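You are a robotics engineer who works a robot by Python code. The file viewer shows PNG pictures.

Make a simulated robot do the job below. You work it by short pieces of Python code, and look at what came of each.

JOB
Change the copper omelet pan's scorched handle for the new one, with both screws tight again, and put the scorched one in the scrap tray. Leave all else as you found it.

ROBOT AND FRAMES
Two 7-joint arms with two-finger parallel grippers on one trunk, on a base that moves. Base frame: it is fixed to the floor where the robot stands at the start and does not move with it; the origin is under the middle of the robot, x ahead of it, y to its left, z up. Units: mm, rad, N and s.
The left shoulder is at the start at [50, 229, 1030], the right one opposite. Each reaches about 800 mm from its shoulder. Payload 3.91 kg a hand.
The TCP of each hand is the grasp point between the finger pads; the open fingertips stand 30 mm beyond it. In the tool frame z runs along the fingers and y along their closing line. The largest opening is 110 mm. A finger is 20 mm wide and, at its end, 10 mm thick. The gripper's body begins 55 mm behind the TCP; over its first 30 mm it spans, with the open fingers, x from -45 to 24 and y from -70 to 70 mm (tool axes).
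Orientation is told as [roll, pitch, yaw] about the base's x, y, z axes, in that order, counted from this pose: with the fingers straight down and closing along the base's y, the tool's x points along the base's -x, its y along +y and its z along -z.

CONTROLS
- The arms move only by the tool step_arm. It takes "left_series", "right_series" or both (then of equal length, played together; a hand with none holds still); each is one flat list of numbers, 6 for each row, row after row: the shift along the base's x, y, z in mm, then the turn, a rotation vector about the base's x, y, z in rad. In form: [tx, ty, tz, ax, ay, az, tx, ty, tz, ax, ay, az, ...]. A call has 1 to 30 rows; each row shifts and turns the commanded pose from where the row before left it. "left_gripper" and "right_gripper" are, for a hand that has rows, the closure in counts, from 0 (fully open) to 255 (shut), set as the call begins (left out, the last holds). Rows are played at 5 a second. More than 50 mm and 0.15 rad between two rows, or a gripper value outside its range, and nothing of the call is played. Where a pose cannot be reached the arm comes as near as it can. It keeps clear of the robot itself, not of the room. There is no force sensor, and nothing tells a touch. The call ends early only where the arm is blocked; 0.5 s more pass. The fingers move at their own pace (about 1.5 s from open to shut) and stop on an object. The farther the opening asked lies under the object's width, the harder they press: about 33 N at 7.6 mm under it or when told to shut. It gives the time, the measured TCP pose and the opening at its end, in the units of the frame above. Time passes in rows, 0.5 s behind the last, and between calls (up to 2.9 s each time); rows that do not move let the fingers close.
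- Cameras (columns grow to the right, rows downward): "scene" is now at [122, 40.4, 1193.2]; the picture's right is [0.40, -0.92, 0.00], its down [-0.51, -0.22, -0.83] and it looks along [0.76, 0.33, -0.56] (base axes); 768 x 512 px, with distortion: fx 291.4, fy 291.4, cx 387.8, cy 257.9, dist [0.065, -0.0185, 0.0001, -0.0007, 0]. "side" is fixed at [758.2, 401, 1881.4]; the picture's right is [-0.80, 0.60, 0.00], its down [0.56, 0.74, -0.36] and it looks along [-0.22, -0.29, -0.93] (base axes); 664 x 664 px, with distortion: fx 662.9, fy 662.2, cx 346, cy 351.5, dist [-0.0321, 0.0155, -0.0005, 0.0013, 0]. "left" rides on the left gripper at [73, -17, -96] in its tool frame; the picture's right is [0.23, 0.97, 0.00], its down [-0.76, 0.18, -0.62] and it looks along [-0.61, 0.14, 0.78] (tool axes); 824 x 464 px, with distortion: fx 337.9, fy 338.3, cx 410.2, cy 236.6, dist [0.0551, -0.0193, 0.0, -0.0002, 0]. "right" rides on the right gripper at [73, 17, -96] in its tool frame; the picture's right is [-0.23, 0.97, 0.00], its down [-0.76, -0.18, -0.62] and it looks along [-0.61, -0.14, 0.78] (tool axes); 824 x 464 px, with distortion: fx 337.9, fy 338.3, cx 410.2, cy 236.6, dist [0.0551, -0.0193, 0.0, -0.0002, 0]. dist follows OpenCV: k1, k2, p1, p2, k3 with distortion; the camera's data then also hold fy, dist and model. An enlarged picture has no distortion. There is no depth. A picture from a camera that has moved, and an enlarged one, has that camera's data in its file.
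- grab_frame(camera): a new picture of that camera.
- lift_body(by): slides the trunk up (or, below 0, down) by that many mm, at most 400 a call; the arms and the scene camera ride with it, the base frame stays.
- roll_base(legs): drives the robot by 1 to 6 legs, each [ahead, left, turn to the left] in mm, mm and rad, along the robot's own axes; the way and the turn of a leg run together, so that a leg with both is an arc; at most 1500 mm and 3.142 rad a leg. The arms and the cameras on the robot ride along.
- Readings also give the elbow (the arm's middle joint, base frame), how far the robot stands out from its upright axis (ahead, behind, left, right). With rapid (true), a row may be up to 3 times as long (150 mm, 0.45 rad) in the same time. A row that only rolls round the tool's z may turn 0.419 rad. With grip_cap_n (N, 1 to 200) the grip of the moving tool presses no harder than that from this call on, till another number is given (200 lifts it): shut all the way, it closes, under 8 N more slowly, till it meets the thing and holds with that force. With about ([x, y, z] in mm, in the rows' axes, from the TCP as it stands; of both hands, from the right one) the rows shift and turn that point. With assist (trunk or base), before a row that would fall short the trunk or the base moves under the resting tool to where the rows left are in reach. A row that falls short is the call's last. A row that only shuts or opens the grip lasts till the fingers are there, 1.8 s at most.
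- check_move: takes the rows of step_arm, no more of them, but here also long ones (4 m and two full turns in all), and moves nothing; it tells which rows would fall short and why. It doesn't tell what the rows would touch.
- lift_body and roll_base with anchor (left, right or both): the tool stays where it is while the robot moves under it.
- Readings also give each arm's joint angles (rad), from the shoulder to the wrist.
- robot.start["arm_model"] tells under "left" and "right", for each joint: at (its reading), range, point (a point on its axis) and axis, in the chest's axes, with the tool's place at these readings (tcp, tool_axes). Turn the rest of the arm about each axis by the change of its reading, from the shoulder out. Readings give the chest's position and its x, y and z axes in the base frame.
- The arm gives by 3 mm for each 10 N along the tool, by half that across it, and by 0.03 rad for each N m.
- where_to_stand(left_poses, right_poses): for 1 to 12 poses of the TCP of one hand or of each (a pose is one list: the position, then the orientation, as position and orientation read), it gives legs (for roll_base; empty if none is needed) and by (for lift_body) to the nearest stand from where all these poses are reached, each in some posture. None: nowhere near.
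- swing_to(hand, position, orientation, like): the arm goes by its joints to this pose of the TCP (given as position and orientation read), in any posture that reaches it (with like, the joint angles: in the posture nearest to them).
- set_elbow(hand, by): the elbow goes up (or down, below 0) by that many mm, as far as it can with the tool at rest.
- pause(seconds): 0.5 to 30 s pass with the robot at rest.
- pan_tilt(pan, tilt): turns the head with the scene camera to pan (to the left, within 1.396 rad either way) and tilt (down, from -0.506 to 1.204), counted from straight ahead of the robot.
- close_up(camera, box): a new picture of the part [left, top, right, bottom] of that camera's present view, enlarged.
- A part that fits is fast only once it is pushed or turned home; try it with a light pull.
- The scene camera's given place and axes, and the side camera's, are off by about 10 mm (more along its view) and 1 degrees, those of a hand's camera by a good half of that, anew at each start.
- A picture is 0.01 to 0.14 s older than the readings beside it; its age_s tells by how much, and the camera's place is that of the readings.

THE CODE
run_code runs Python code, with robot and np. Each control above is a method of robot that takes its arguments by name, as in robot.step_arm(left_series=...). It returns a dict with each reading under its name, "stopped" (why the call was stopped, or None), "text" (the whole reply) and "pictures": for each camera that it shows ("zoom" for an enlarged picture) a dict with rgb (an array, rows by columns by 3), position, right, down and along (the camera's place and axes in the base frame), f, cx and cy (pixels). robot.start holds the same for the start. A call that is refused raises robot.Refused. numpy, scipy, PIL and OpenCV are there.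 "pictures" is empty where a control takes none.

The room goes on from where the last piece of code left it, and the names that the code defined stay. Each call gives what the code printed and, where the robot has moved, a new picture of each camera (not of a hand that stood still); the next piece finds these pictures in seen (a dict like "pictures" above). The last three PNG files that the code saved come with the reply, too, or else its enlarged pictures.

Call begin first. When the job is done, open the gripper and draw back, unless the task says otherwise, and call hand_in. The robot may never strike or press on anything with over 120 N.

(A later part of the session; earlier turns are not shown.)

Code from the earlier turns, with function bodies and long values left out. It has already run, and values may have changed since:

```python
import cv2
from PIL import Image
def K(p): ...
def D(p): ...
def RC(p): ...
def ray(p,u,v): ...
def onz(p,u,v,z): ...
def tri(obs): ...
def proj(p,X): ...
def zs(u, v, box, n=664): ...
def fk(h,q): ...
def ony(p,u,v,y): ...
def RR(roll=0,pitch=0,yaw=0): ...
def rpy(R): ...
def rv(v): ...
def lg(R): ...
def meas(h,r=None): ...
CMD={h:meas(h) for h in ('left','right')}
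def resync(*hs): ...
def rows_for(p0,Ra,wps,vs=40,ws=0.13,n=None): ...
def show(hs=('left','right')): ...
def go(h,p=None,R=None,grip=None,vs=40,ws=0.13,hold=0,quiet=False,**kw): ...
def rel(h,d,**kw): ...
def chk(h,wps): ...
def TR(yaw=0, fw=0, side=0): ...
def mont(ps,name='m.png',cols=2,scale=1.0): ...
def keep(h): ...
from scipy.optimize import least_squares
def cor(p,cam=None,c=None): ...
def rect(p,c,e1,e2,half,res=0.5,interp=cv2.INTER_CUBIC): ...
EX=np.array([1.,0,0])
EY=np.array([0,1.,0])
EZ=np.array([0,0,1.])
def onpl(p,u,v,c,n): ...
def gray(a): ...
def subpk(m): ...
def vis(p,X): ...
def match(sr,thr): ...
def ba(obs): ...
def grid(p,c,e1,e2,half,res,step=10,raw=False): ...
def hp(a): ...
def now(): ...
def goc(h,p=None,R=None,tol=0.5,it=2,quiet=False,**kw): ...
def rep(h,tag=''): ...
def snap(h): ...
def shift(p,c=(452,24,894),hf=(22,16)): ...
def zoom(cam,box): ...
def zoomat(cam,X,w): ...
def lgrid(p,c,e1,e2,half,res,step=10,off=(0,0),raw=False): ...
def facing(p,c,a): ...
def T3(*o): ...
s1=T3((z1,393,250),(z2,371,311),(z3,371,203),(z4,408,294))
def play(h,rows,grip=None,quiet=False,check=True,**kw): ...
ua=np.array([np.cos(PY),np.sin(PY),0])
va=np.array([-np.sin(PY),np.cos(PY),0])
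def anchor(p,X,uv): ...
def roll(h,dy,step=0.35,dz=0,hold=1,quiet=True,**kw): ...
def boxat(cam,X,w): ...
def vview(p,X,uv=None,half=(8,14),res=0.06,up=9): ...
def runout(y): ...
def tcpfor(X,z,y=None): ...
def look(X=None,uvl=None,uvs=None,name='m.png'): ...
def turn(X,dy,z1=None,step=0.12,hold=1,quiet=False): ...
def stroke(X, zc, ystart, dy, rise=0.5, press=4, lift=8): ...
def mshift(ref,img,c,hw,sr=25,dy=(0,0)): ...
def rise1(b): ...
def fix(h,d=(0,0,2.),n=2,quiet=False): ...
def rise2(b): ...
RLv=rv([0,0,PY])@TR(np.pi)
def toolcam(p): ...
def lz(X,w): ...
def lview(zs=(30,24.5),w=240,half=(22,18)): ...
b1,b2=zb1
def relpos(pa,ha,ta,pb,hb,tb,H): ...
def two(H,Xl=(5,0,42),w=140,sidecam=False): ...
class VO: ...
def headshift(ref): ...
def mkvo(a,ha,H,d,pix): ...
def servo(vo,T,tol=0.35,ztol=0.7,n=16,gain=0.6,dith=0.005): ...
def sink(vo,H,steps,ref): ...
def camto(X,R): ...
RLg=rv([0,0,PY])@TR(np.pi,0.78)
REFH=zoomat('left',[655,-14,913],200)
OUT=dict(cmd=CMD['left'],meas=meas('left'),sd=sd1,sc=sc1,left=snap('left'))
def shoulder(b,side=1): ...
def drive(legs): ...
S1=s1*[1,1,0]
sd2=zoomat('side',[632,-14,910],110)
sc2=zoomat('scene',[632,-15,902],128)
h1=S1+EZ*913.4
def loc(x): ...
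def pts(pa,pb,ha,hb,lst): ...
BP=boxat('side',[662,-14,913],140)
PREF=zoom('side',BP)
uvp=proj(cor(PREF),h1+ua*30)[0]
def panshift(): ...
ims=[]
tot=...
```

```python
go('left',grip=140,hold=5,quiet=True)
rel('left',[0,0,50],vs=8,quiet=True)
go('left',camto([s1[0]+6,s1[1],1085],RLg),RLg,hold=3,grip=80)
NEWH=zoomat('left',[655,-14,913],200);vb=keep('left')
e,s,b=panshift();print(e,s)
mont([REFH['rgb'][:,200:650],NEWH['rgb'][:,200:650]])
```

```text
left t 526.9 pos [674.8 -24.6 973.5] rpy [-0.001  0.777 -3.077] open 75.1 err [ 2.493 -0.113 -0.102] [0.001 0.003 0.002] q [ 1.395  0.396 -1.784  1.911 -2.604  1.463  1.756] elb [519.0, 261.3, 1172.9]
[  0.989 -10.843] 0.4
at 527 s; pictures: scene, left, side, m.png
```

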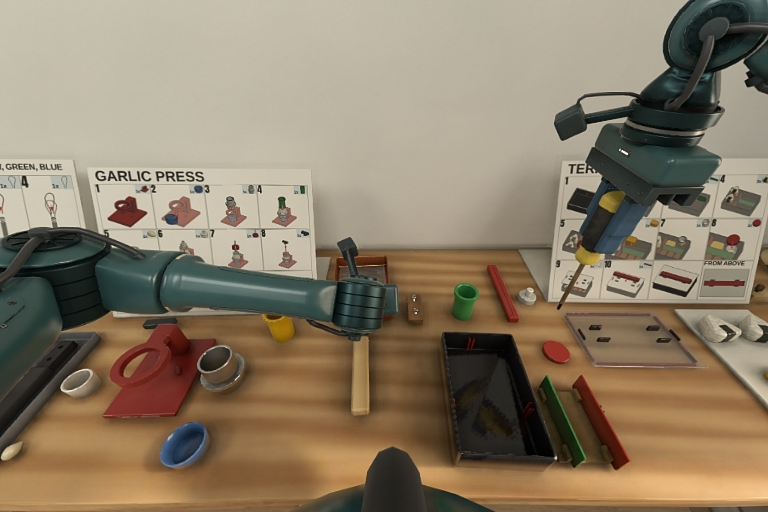

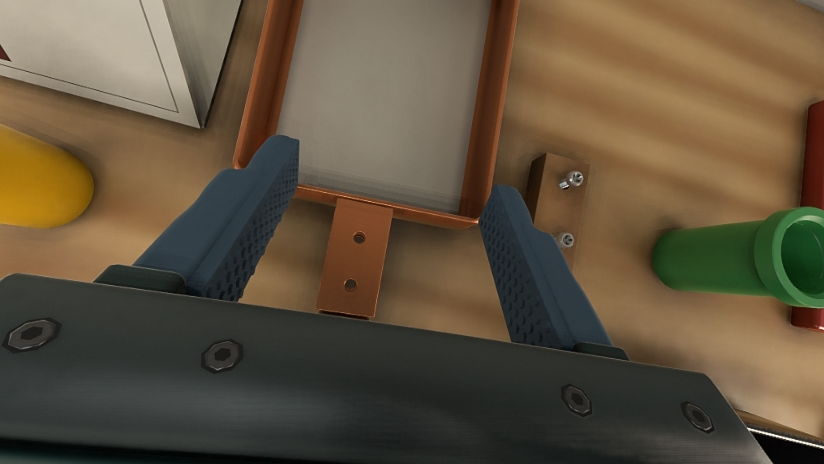

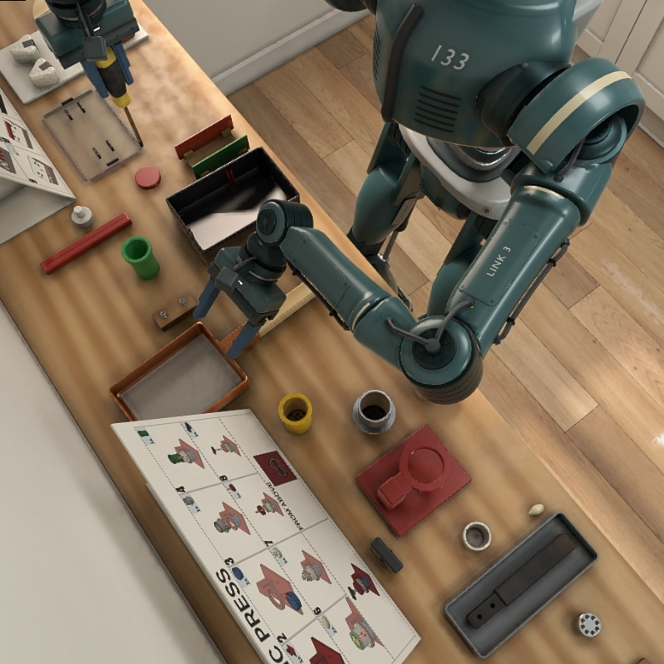

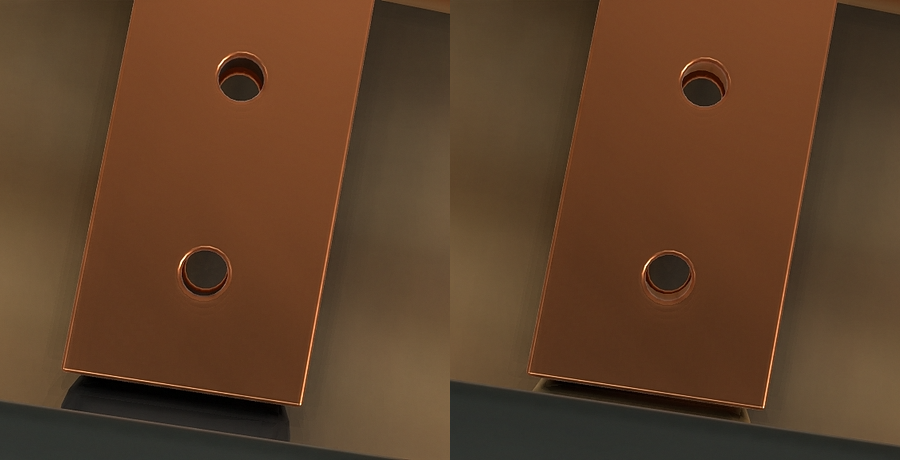

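```python
go('left',[690,-60,1000],RLv,vs=25,grip=205,quiet=True)
go('left',[b2[0],b2[1],985],RLv,vs=25,quiet=True)
go('left',[b2[0]-1,b2[1],948],RLv,vs=6,hold=3)
a,b,fa,fb=two(b2+EZ*5)
```

```text
left t 532.2 pos [ 738.5 -127.8  946.1] rpy [ 0.001  0.004 -3.079] open 21.1 err [ 2.223 -2.35  -1.9  ] [-0.001 -0.004 -0.   ] q [ 1.375 -0.169 -1.534  0.681 -1.749  1.461  0.925] elb [525.8, 86.0, 1171.4]
left crop x0=262; scene crop origin 334 191 x4, at x=400
at 532 s; pictures: scene, left, side, m.png
```

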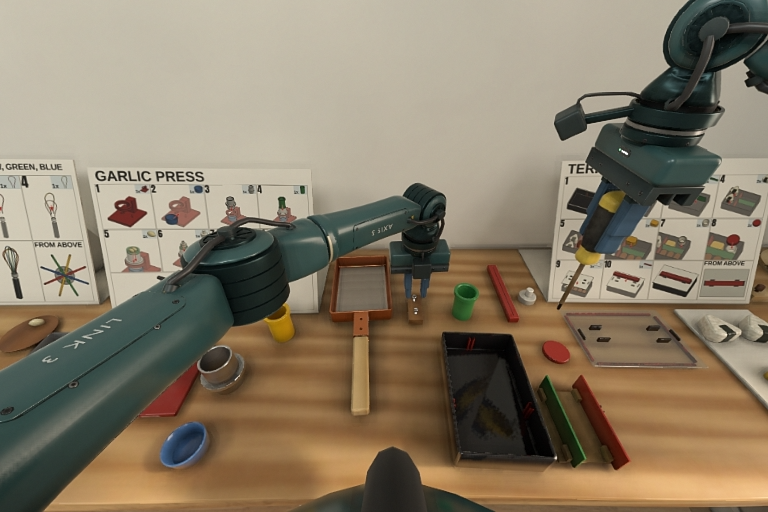

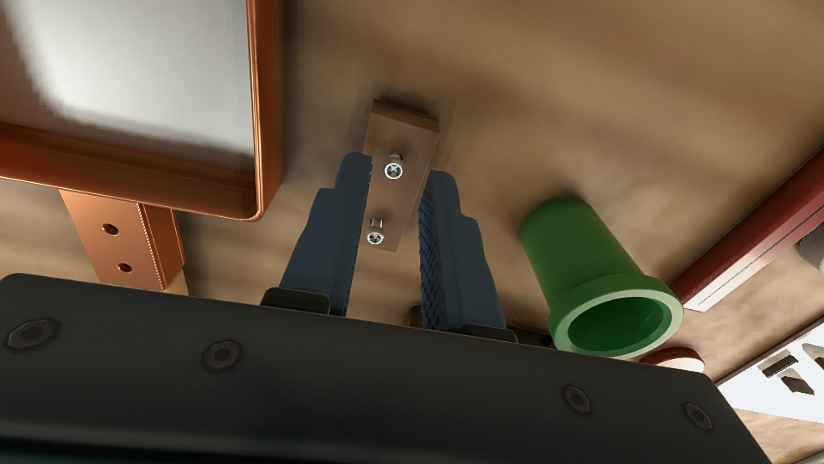

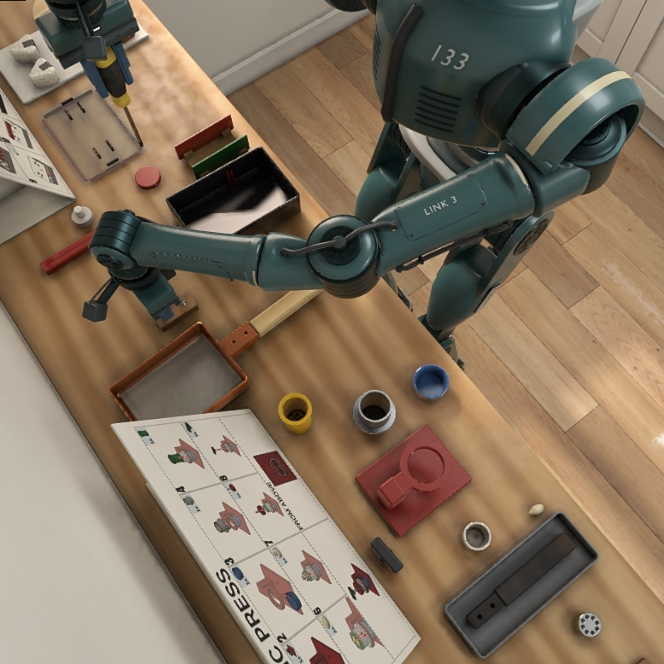

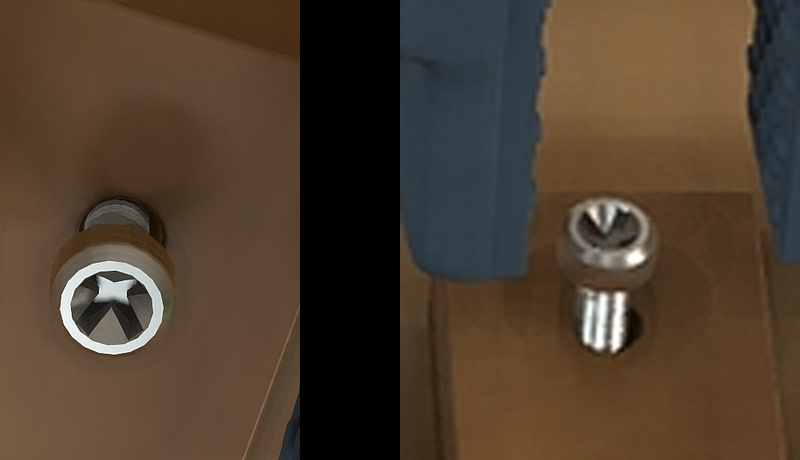

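```python
def headtool(a,ha,ta,b,hb,tb,H):
    d=relpos(a,ha,ta,b,hb,tb,H);qa=anchor(a,H,ha);tc=toolcam(a);Rt=RC(qa)@RC(tc).T;pt=qa['position']-Rt@tc['position']
    x=Rt.T@(H+d-pt);print('in tool',x);return x,Rt
x,Rt=headtool(a,fa(123,237),fa(112,307),b,fb(609,329),fb(609,226),b2)
rel('left',Rt@(x-np.array([0.8,0.15,23.2])),vs=3,hold=3)
z1,z3=lview((23.2,30))
```

```text
tip-hole [ 0.739  0.665 13.004] [0.003 0.003]
in tool [ 2.146 -1.83  34.53 ]
left t 533.7 pos [ 737.8 -124.6  934.8] rpy [ 0.001  0.004 -3.079] open 21.1 err [ 0.258 -1.193 -1.872] [-0.001 -0.004 -0.   ] q [ 1.356 -0.171 -1.541  0.665 -1.756  1.442  0.915] elb [527.8, 86.4, 1167.8]
at 534 s; pictures: scene, left, side, m.png
```

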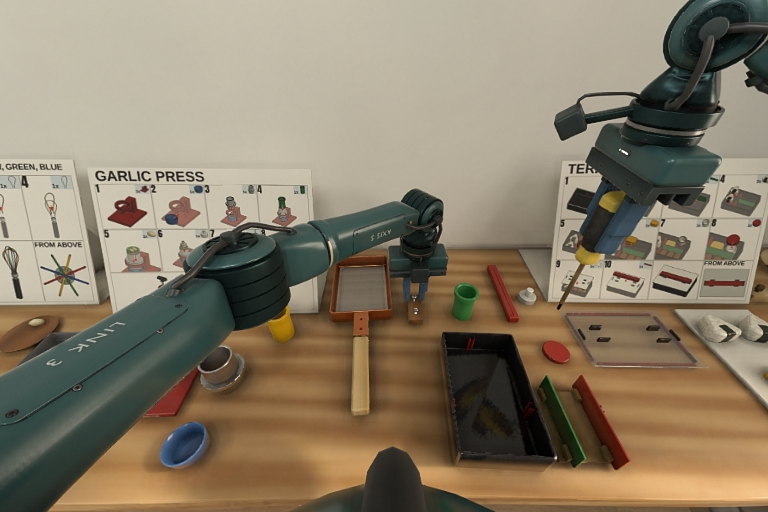

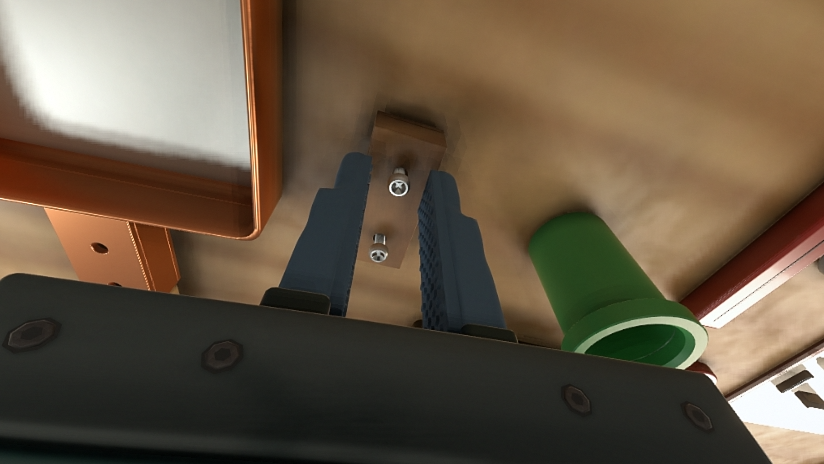

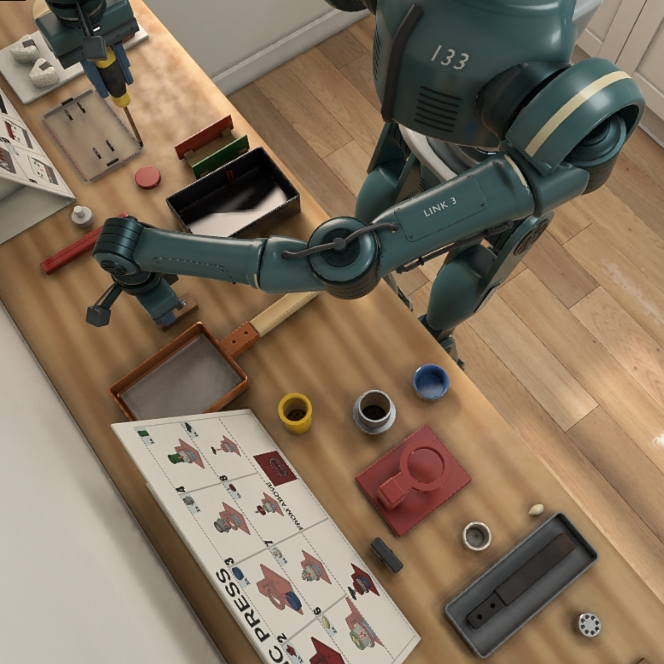

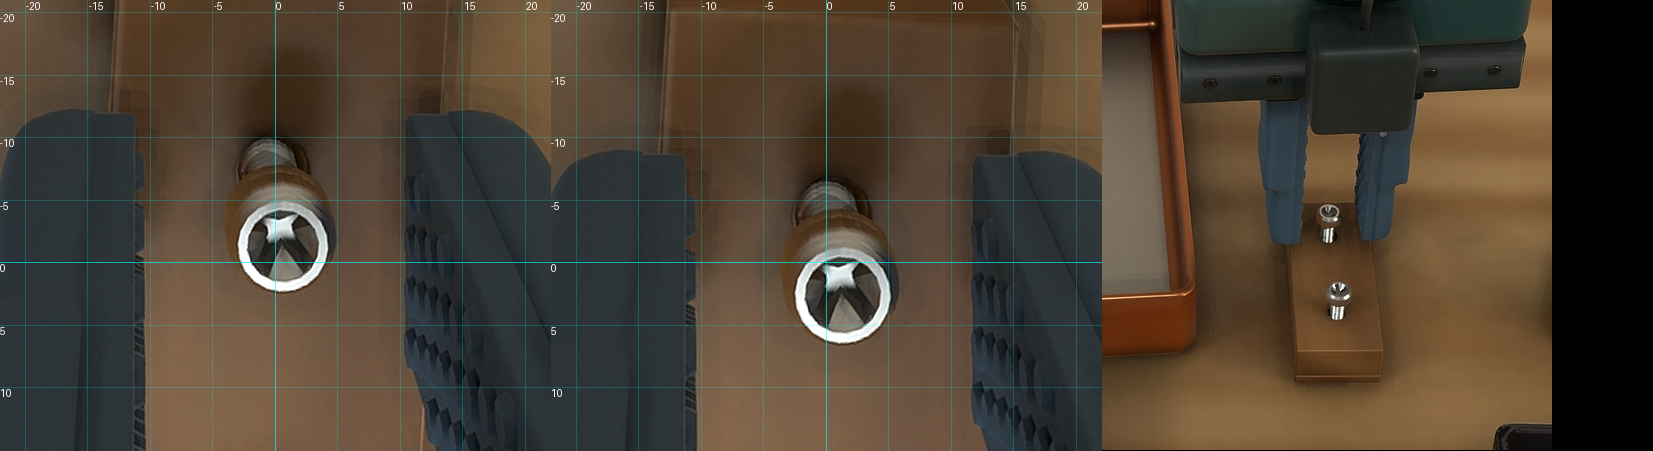

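```python
rel('left',[0,-1.0,0],hold=1,quiet=True)
go('left',grip=255,hold=8,grip_cap_n=15)
rel('left',[0,0,18],vs=2.5,hold=1,quiet=True)
za=lz([5,0,35],200)
rel('left',[0,0,40],vs=8,quiet=True)
h1=S1+ua*0.85+EZ*913.4;h2=h1+ua*24
go('left',[h2[0]-1,h2[1]+1,995],vs=20,quiet=True)
go('left',[h2[0]-1.5,h2[1]+1,913.4+49+9],vs=6,hold=3)
a,b,fa,fb=two(h2)
Image.fromarray(za['rgb']).save('n.png')
```

```text
left t 537.0 pos [ 737.9 -125.3  935.4] rpy [ 0.001  0.004 -3.079] open 8.2 err [ 0.358 -0.893 -1.272] [-0.001 -0.004 -0.   ] q [ 1.356 -0.176 -1.541  0.656 -1.754  1.442  0.911] elb [524.3, 84.9, 1167.5]
left t 544.0 pos [672.5 -12.6 968.5] rpy [ 0.001  0.004 -3.079] open 8.2 err [-0.312 -0.831 -2.9  ] [-0.001 -0.004 -0.   ] q [ 1.381  0.36  -1.527  1.475 -1.749  1.527  1.183] elb [523.3, 245.2, 1174.5]
left crop x0=262; scene crop origin 335 194 x4, at x=400
at 544 s; pictures: scene, left, side, m.png, n.png
```

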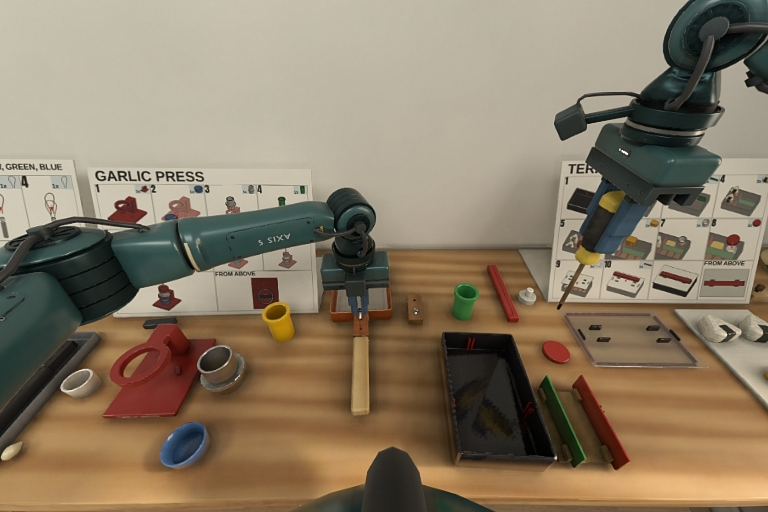

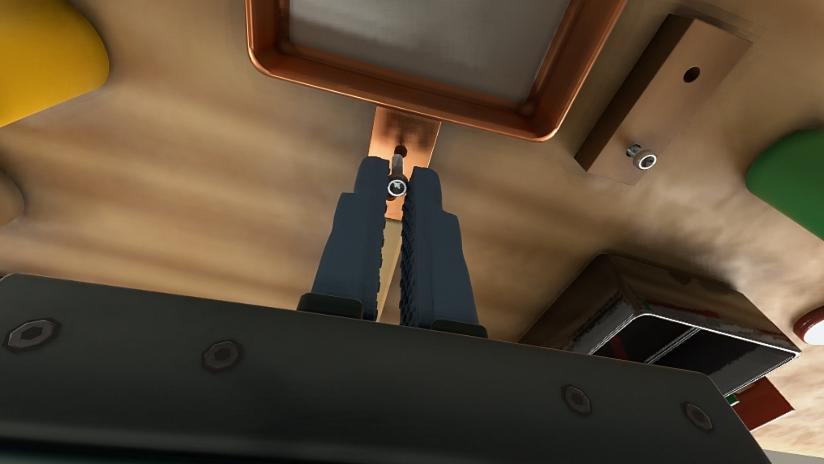

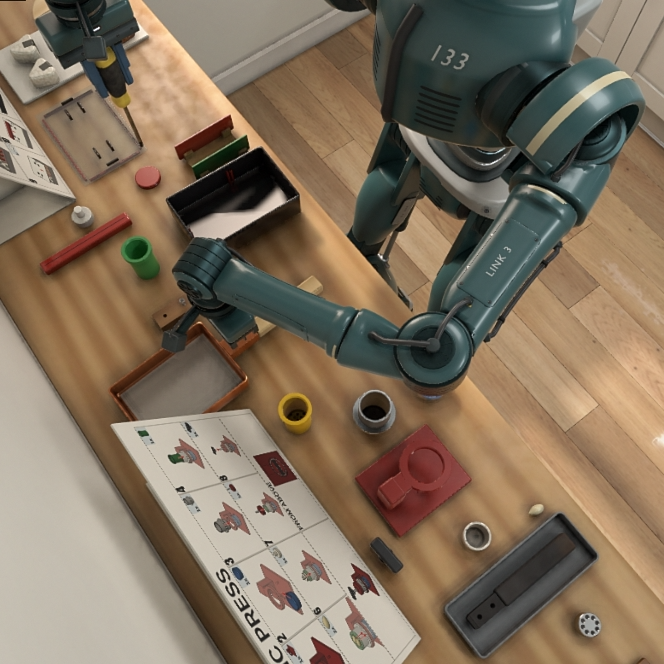

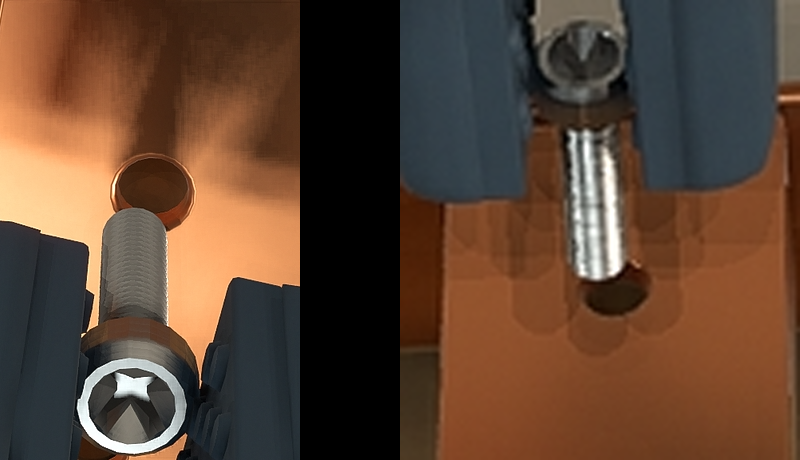

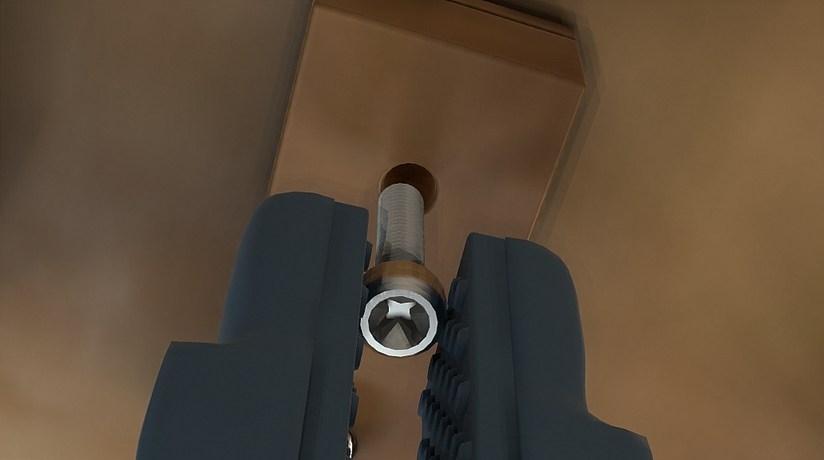

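```python
d=relpos(a,fa(152,193),fa(135,240),b,fb(614,287),fb(598,259),h2)
dh=relpos(a,fa(152,193),fa(133,406),b,fb(614,287),fb(581,52),h2)
axs=(d-dh)/np.linalg.norm(d-dh);print('axis',axs)
vo=mkvo(a,fa(152,193),h2,d,[(691,74,898.5,5),(645,161,911.5,6),(376,106,913.4,4),(441,121,913.4,4),(545,136,914,7),(257,64,914,7),(752,42,898.5,4),(636,185,898.5,4)])
w=np.cross(axs,-EZ);L=np.array([0,0,49.]);Rb=rv(w)@CMD['left'][1]
go('left',CMD['left'][0]+CMD['left'][1]@L-Rb@L,Rb,hold=1,quiet=True)
```

```text
tip-hole [-1.598  0.835  5.667] [0.035 0.035]
tip-hole [-1.2    0.564 31.31 ] [0.105 0.105]
axis [-0.016  0.011 -1.   ]
at 545 s; pictures: scene, side
```

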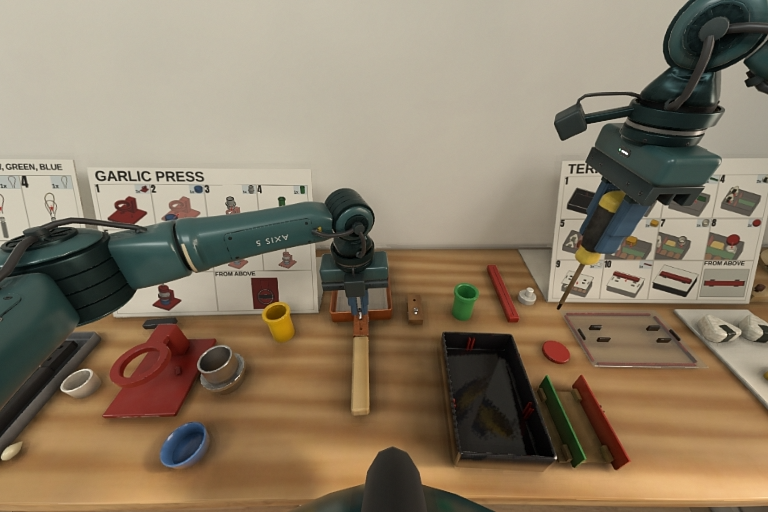

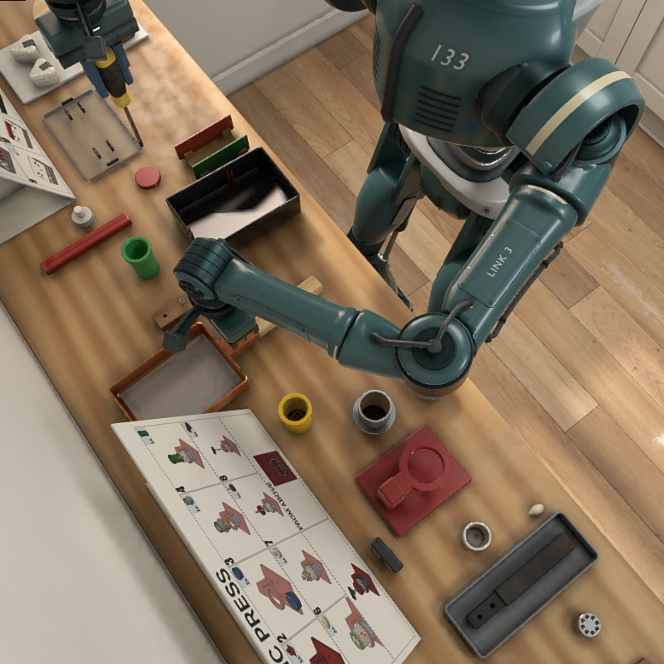

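```python
def _get(s,verbose=False):
    p=snap('left');q=dict(s.cur);q['rgb']=p['rgb']
    Rp=CMD['left'][1]@s.Rref.T@RC(s.q);off=np.array([73,-17,-96.])
    q['position']=q['position']+CMD['left'][0]-s.c0+(CMD['left'][1]-s.Rlast)@off
    q['right'],q['down'],q['along']=(CMD['left'][1]@s.Rlast.T@RC(s.cur)).T
    for it,sr in enumerate((4.5,1.5)):
        X=[];U=[]
        for (c,hf),T in zip(s.marks,s.T):
            I=gray(rect(q,c,EX,EY,hf+sr,s.res));i,j,sc=subpk(cv2.matchTemplate(I,T,cv2.TM_CCOEFF_NORMED))
            if sc>0.8: X.append(c);U.append(proj(q,c+EX*(i*s.res-sr)+EY*(j*s.res-sr))[0])
        X=np.array(X);U=np.array(U)
        def mk(x):
            r=dict(q);r['position']=q['position']+x[:3];r['right'],r['down'],r['along']=(rv(x[3:])@Rp).T;return r
        o=least_squares(lambda x:np.r_[(proj(mk(x),X)-U).ravel()/0.1,x[3:]/0.003,x[:3]/5],np.zeros(6),loss='soft_l1',x_scale=[1,1,1,.005,.005,.005])
        q=mk(o.x)
    s.cur=q;s.c0=CMD['left'][0].copy();s.Rlast=CMD['left'][1].copy();s.err=np.abs(o.fun[:-6]).max()*0.1;s.n=len(X)
    return q['position']+RC(q)@s.Pc
VO.get=_get
_mk=mkvo
def mkvo(*a_):
    v=_mk(*a_);v.Rref=CMD['left'][1].copy();v.Rlast=v.Rref.copy();return v
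vo.Rref=rv(w).T@CMD['left'][1];vo.Rlast=vo.Rref.copy()
ok=servo(vo,h2+[0,0,1.5]);print(ok)
a,b,fa,fb=two(h2)
```

```text
off [-1.305  0.881  4.118] marks 8 res 0.15
  off [-0.177  0.68   2.03 ] marks 8 res 0.16
  off [-0.15   0.427  0.915] marks 8 res 0.11
  off [-0.077  0.565  0.836] marks 8 res 0.19
  off [-0.177 -0.547 -0.345] marks 8 res 0.11
  off [-0.196  0.399 -0.277] marks 8 res 0.16
  off [-0.174 -0.641 -0.4  ] marks 8 res 0.14
  off [-0.01   0.34  -0.426] marks 8 res 0.11
True
left crop x0=262; scene crop origin 335 194 x4, at x=400
at 548 s; pictures: scene, left, side, m.png
```

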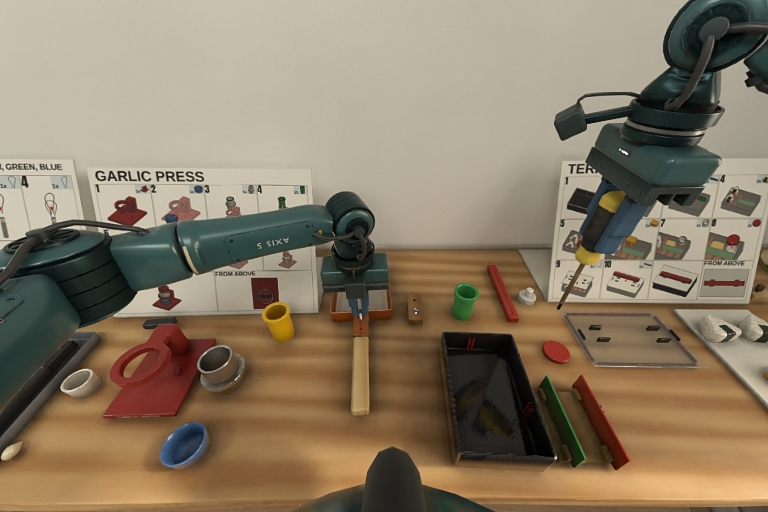

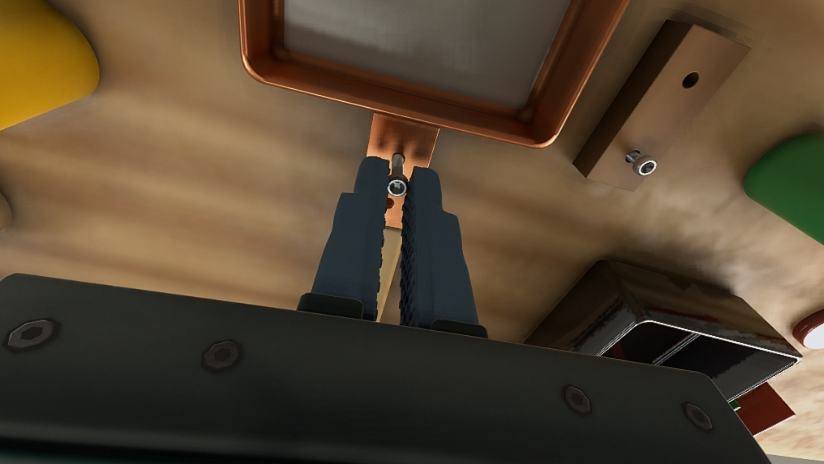

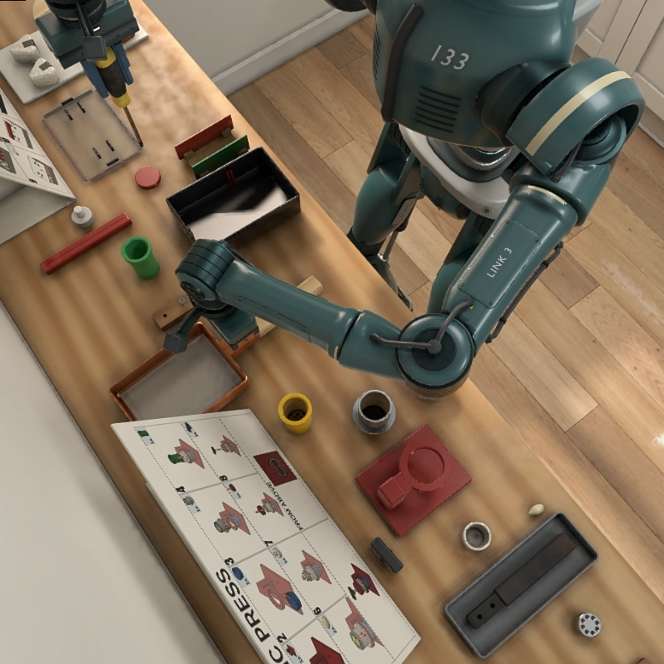

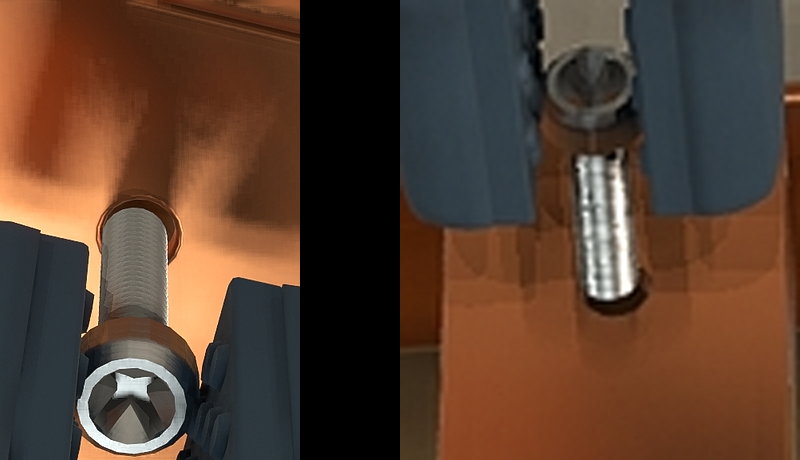

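```python
sink(vo,h2,(-2.5,-3,-3,-3,-3,-2),lz([5,0,42],140))
a,b,fa,fb=two(h2)
```

```text
tip [ 0.021  0.365 -0.025] 8 0.14 head shift px [-0.014 -0.001] 0.9984248
tip [ 0.119  0.193 -3.394] 8 0.31 head shift px [-0.065  0.016] 0.99043846
tip [-0.728 -0.741 -6.178] 8 0.14 head shift px [-0.101  0.002] 0.9784623
tip [ 0.45  -0.534 -9.255] 8 0.41 head shift px [-0.116 -0.03 ] 0.95186794
tip [ -0.235   0.137 -12.376] 8 2.46 head shift px [-0.131 -0.072] 0.92717236
tip [ -0.151   0.768 -14.02 ] 7 0.17 head shift px [-0.077 -0.038] 0.90685356
left crop x0=262; scene crop origin 335 194 x4, at x=400
at 553 s; pictures: scene, left, side, n.png, m.png
```

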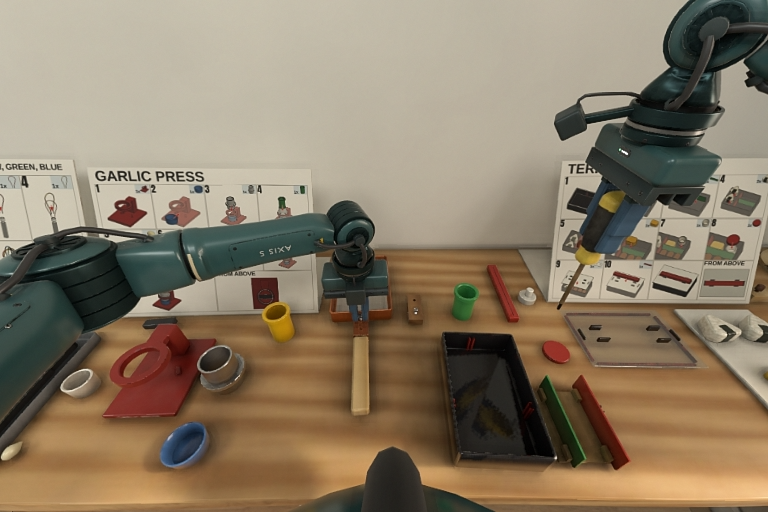

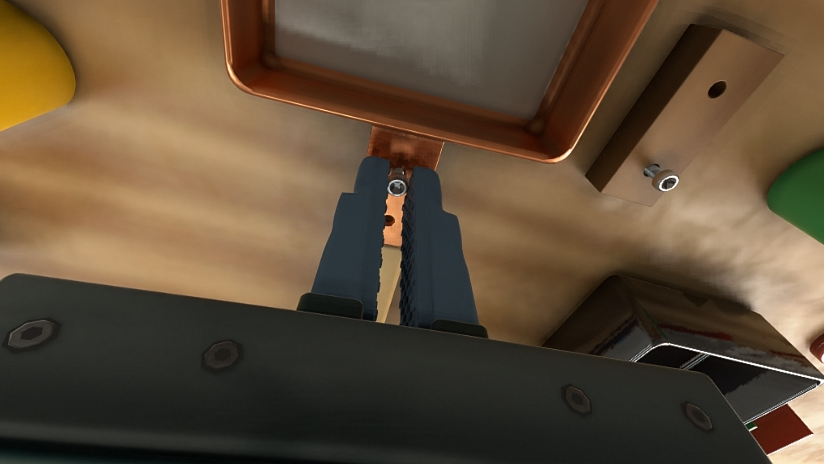

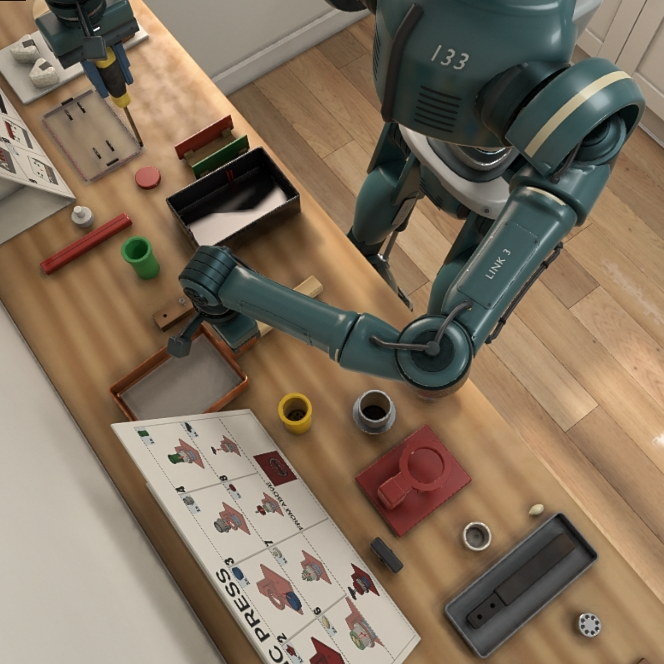

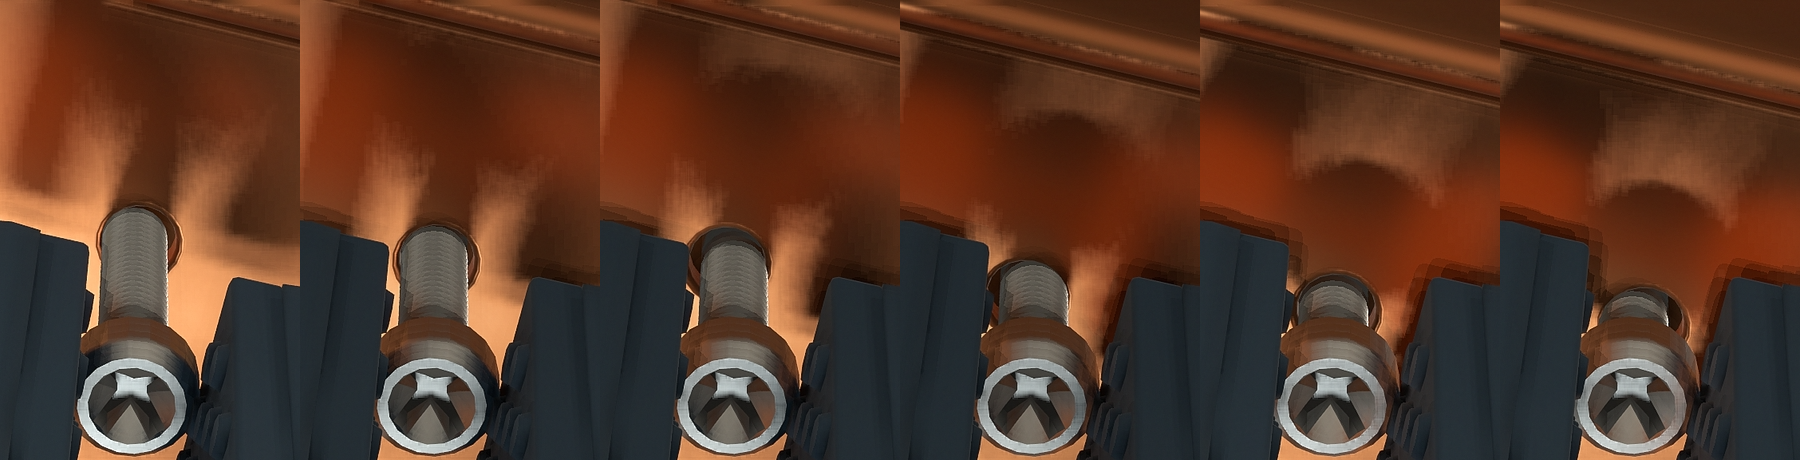

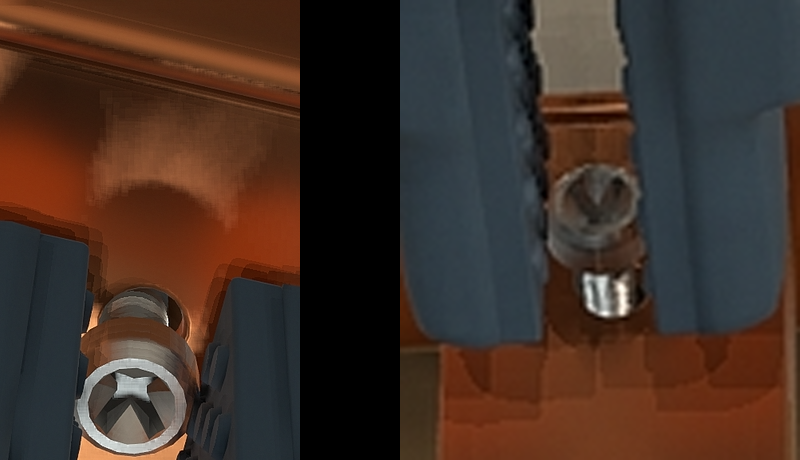

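```python
print(servo(vo,h2+[0,0,-16],n=6,dith=0.003))
go('left',grip=205,hold=5,quiet=True)
a,b,fa,fb=two(h2)
```

```text
off [-0.14   0.776  1.994] marks 7 res 0.19
  off [-0.177 -0.226  0.783] marks 8 res 2.35
  off [-0.121 -0.267  0.76 ] marks 8 res 1.70
  off [-0.067 -0.164 -0.463] marks 7 res 0.27
True
left crop x0=262; scene crop origin 335 194 x4, at x=400
at 556 s; pictures: scene, left, side, m.png
```

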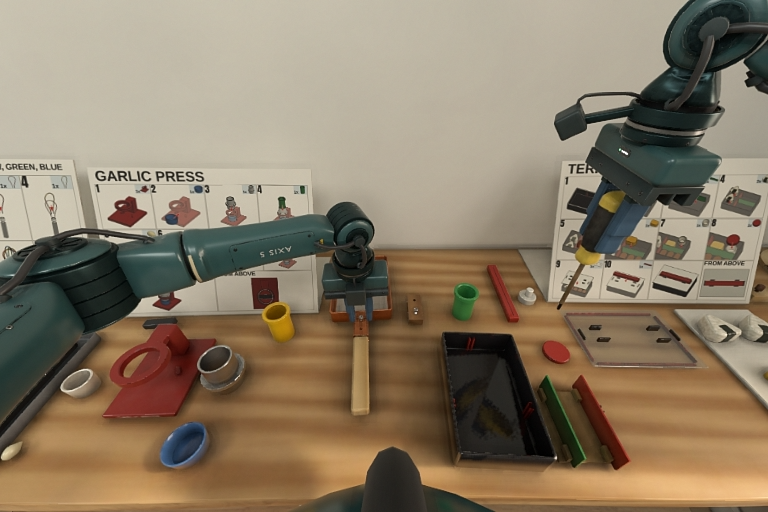

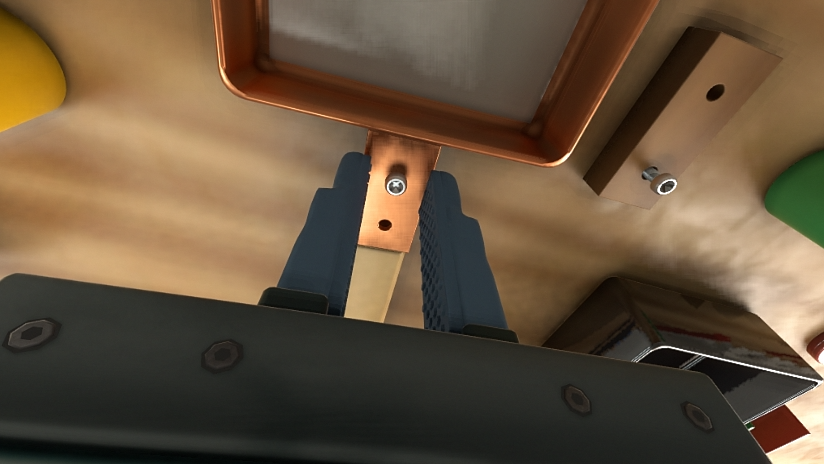

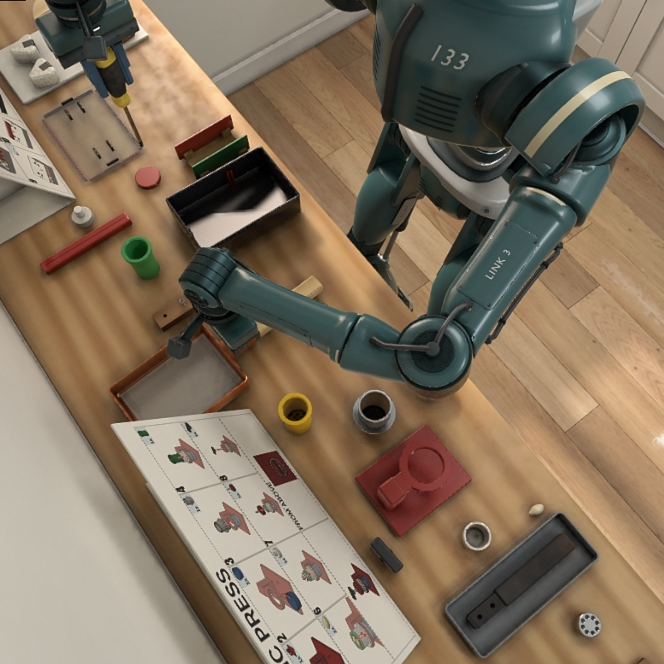

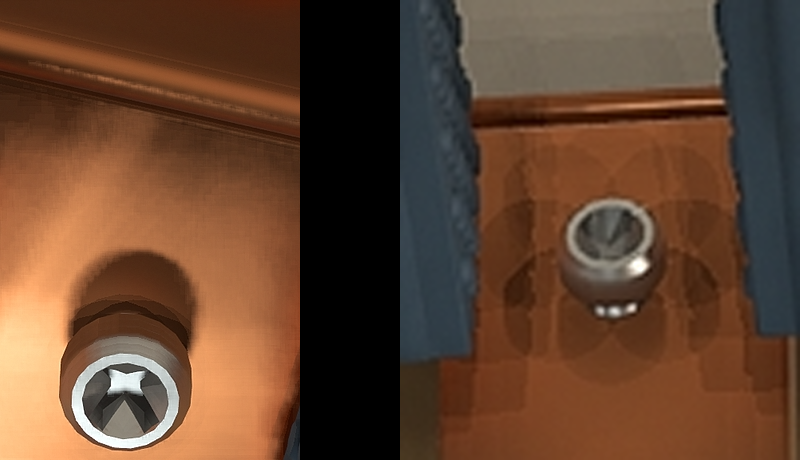

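```python
rel('left',[0,0,45],vs=8,quiet=True)
go('left',[b1[0],b1[1],988],RLv,vs=25,quiet=True)
go('left',[b1[0]-2,b1[1]+1.5,948],RLv,vs=6,hold=3)
a,b,fa,fb=two(b1+EZ*5)
```

```text
left t 561.2 pos [ 698.7 -125.2  947. ] rpy [ 0.     0.001 -3.076] open 21.9 err [-0.891 -1.209 -1.   ] [ 0.    -0.001  0.003] q [ 1.361 -0.045 -1.55   0.991 -1.765  1.48   1.114] elb [531.4, 127.1, 1167.5]
left crop x0=262; scene crop origin 336 190 x4, at x=400
at 561 s; pictures: scene, left, side, m.png
```

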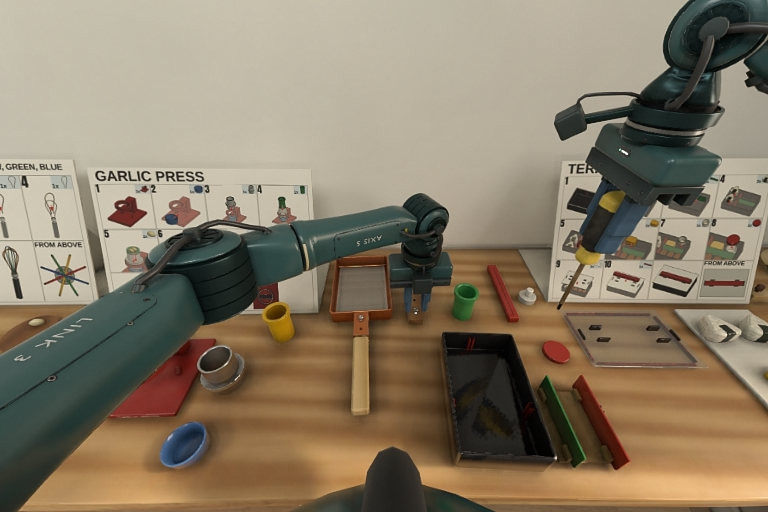

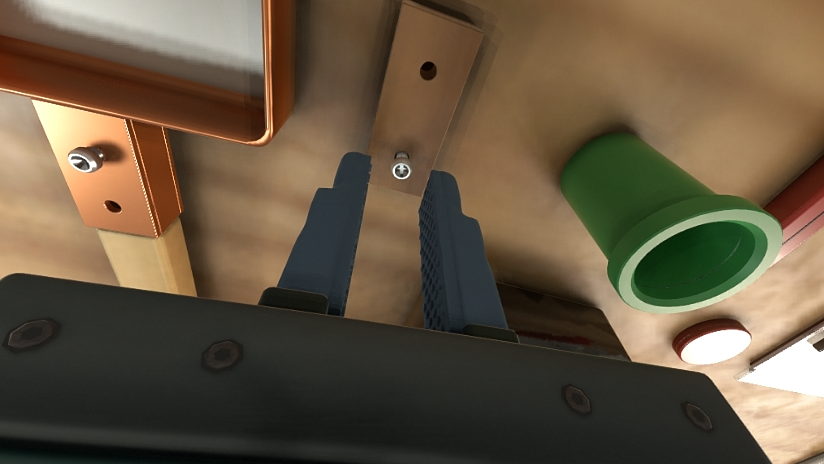

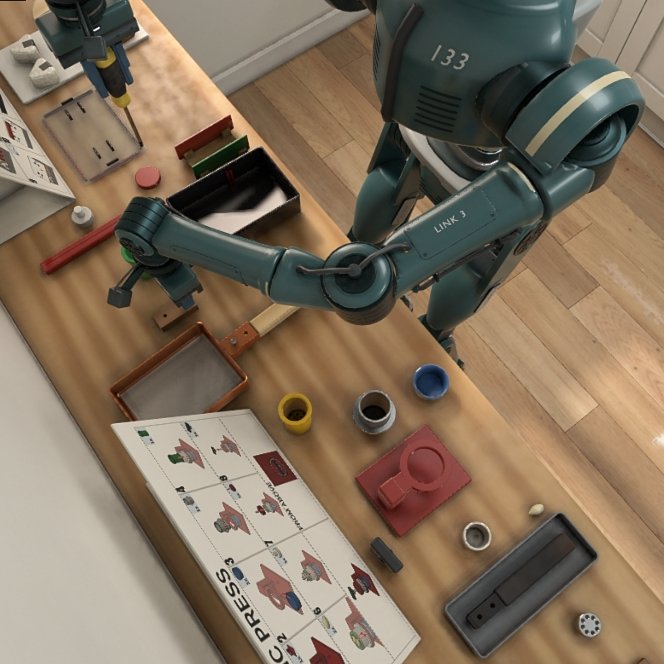

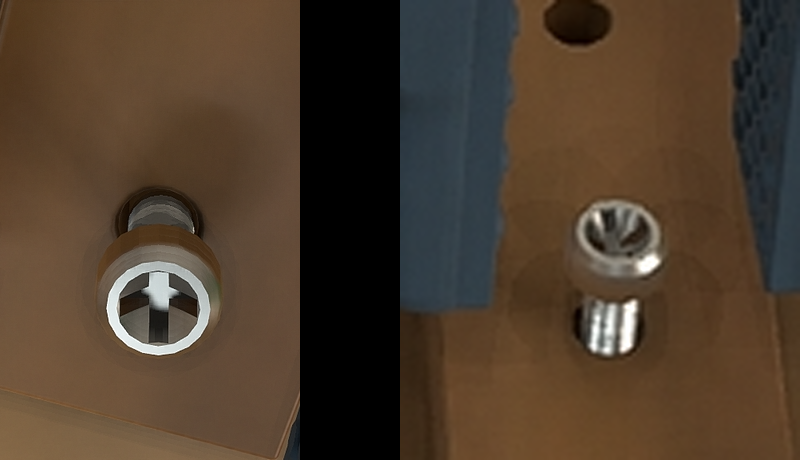

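```python
x,Rt=headtool(a,fa(160,228),fa(159,308),b,fb(608,326),fb(617,229),b1)
rel('left',Rt@(x-np.array([0.8,0.15,23.2])),vs=3,hold=3)
z1,z3=lview((23.2,30))
```

```text
tip-hole [ 0.046 -0.058 12.92 ] [0.025 0.025]
in tool [ 2.383  1.44  35.408]
left t 562.9 pos [ 700.9 -126.7  935.2] rpy [ 0.     0.001 -3.076] open 21.9 err [-0.402 -1.522 -0.599] [ 0.    -0.001  0.003] q [ 1.344 -0.059 -1.559  0.963 -1.773  1.463  1.101] elb [531.3, 120.7, 1158.2]
at 563 s; pictures: scene, left, side, m.png
```

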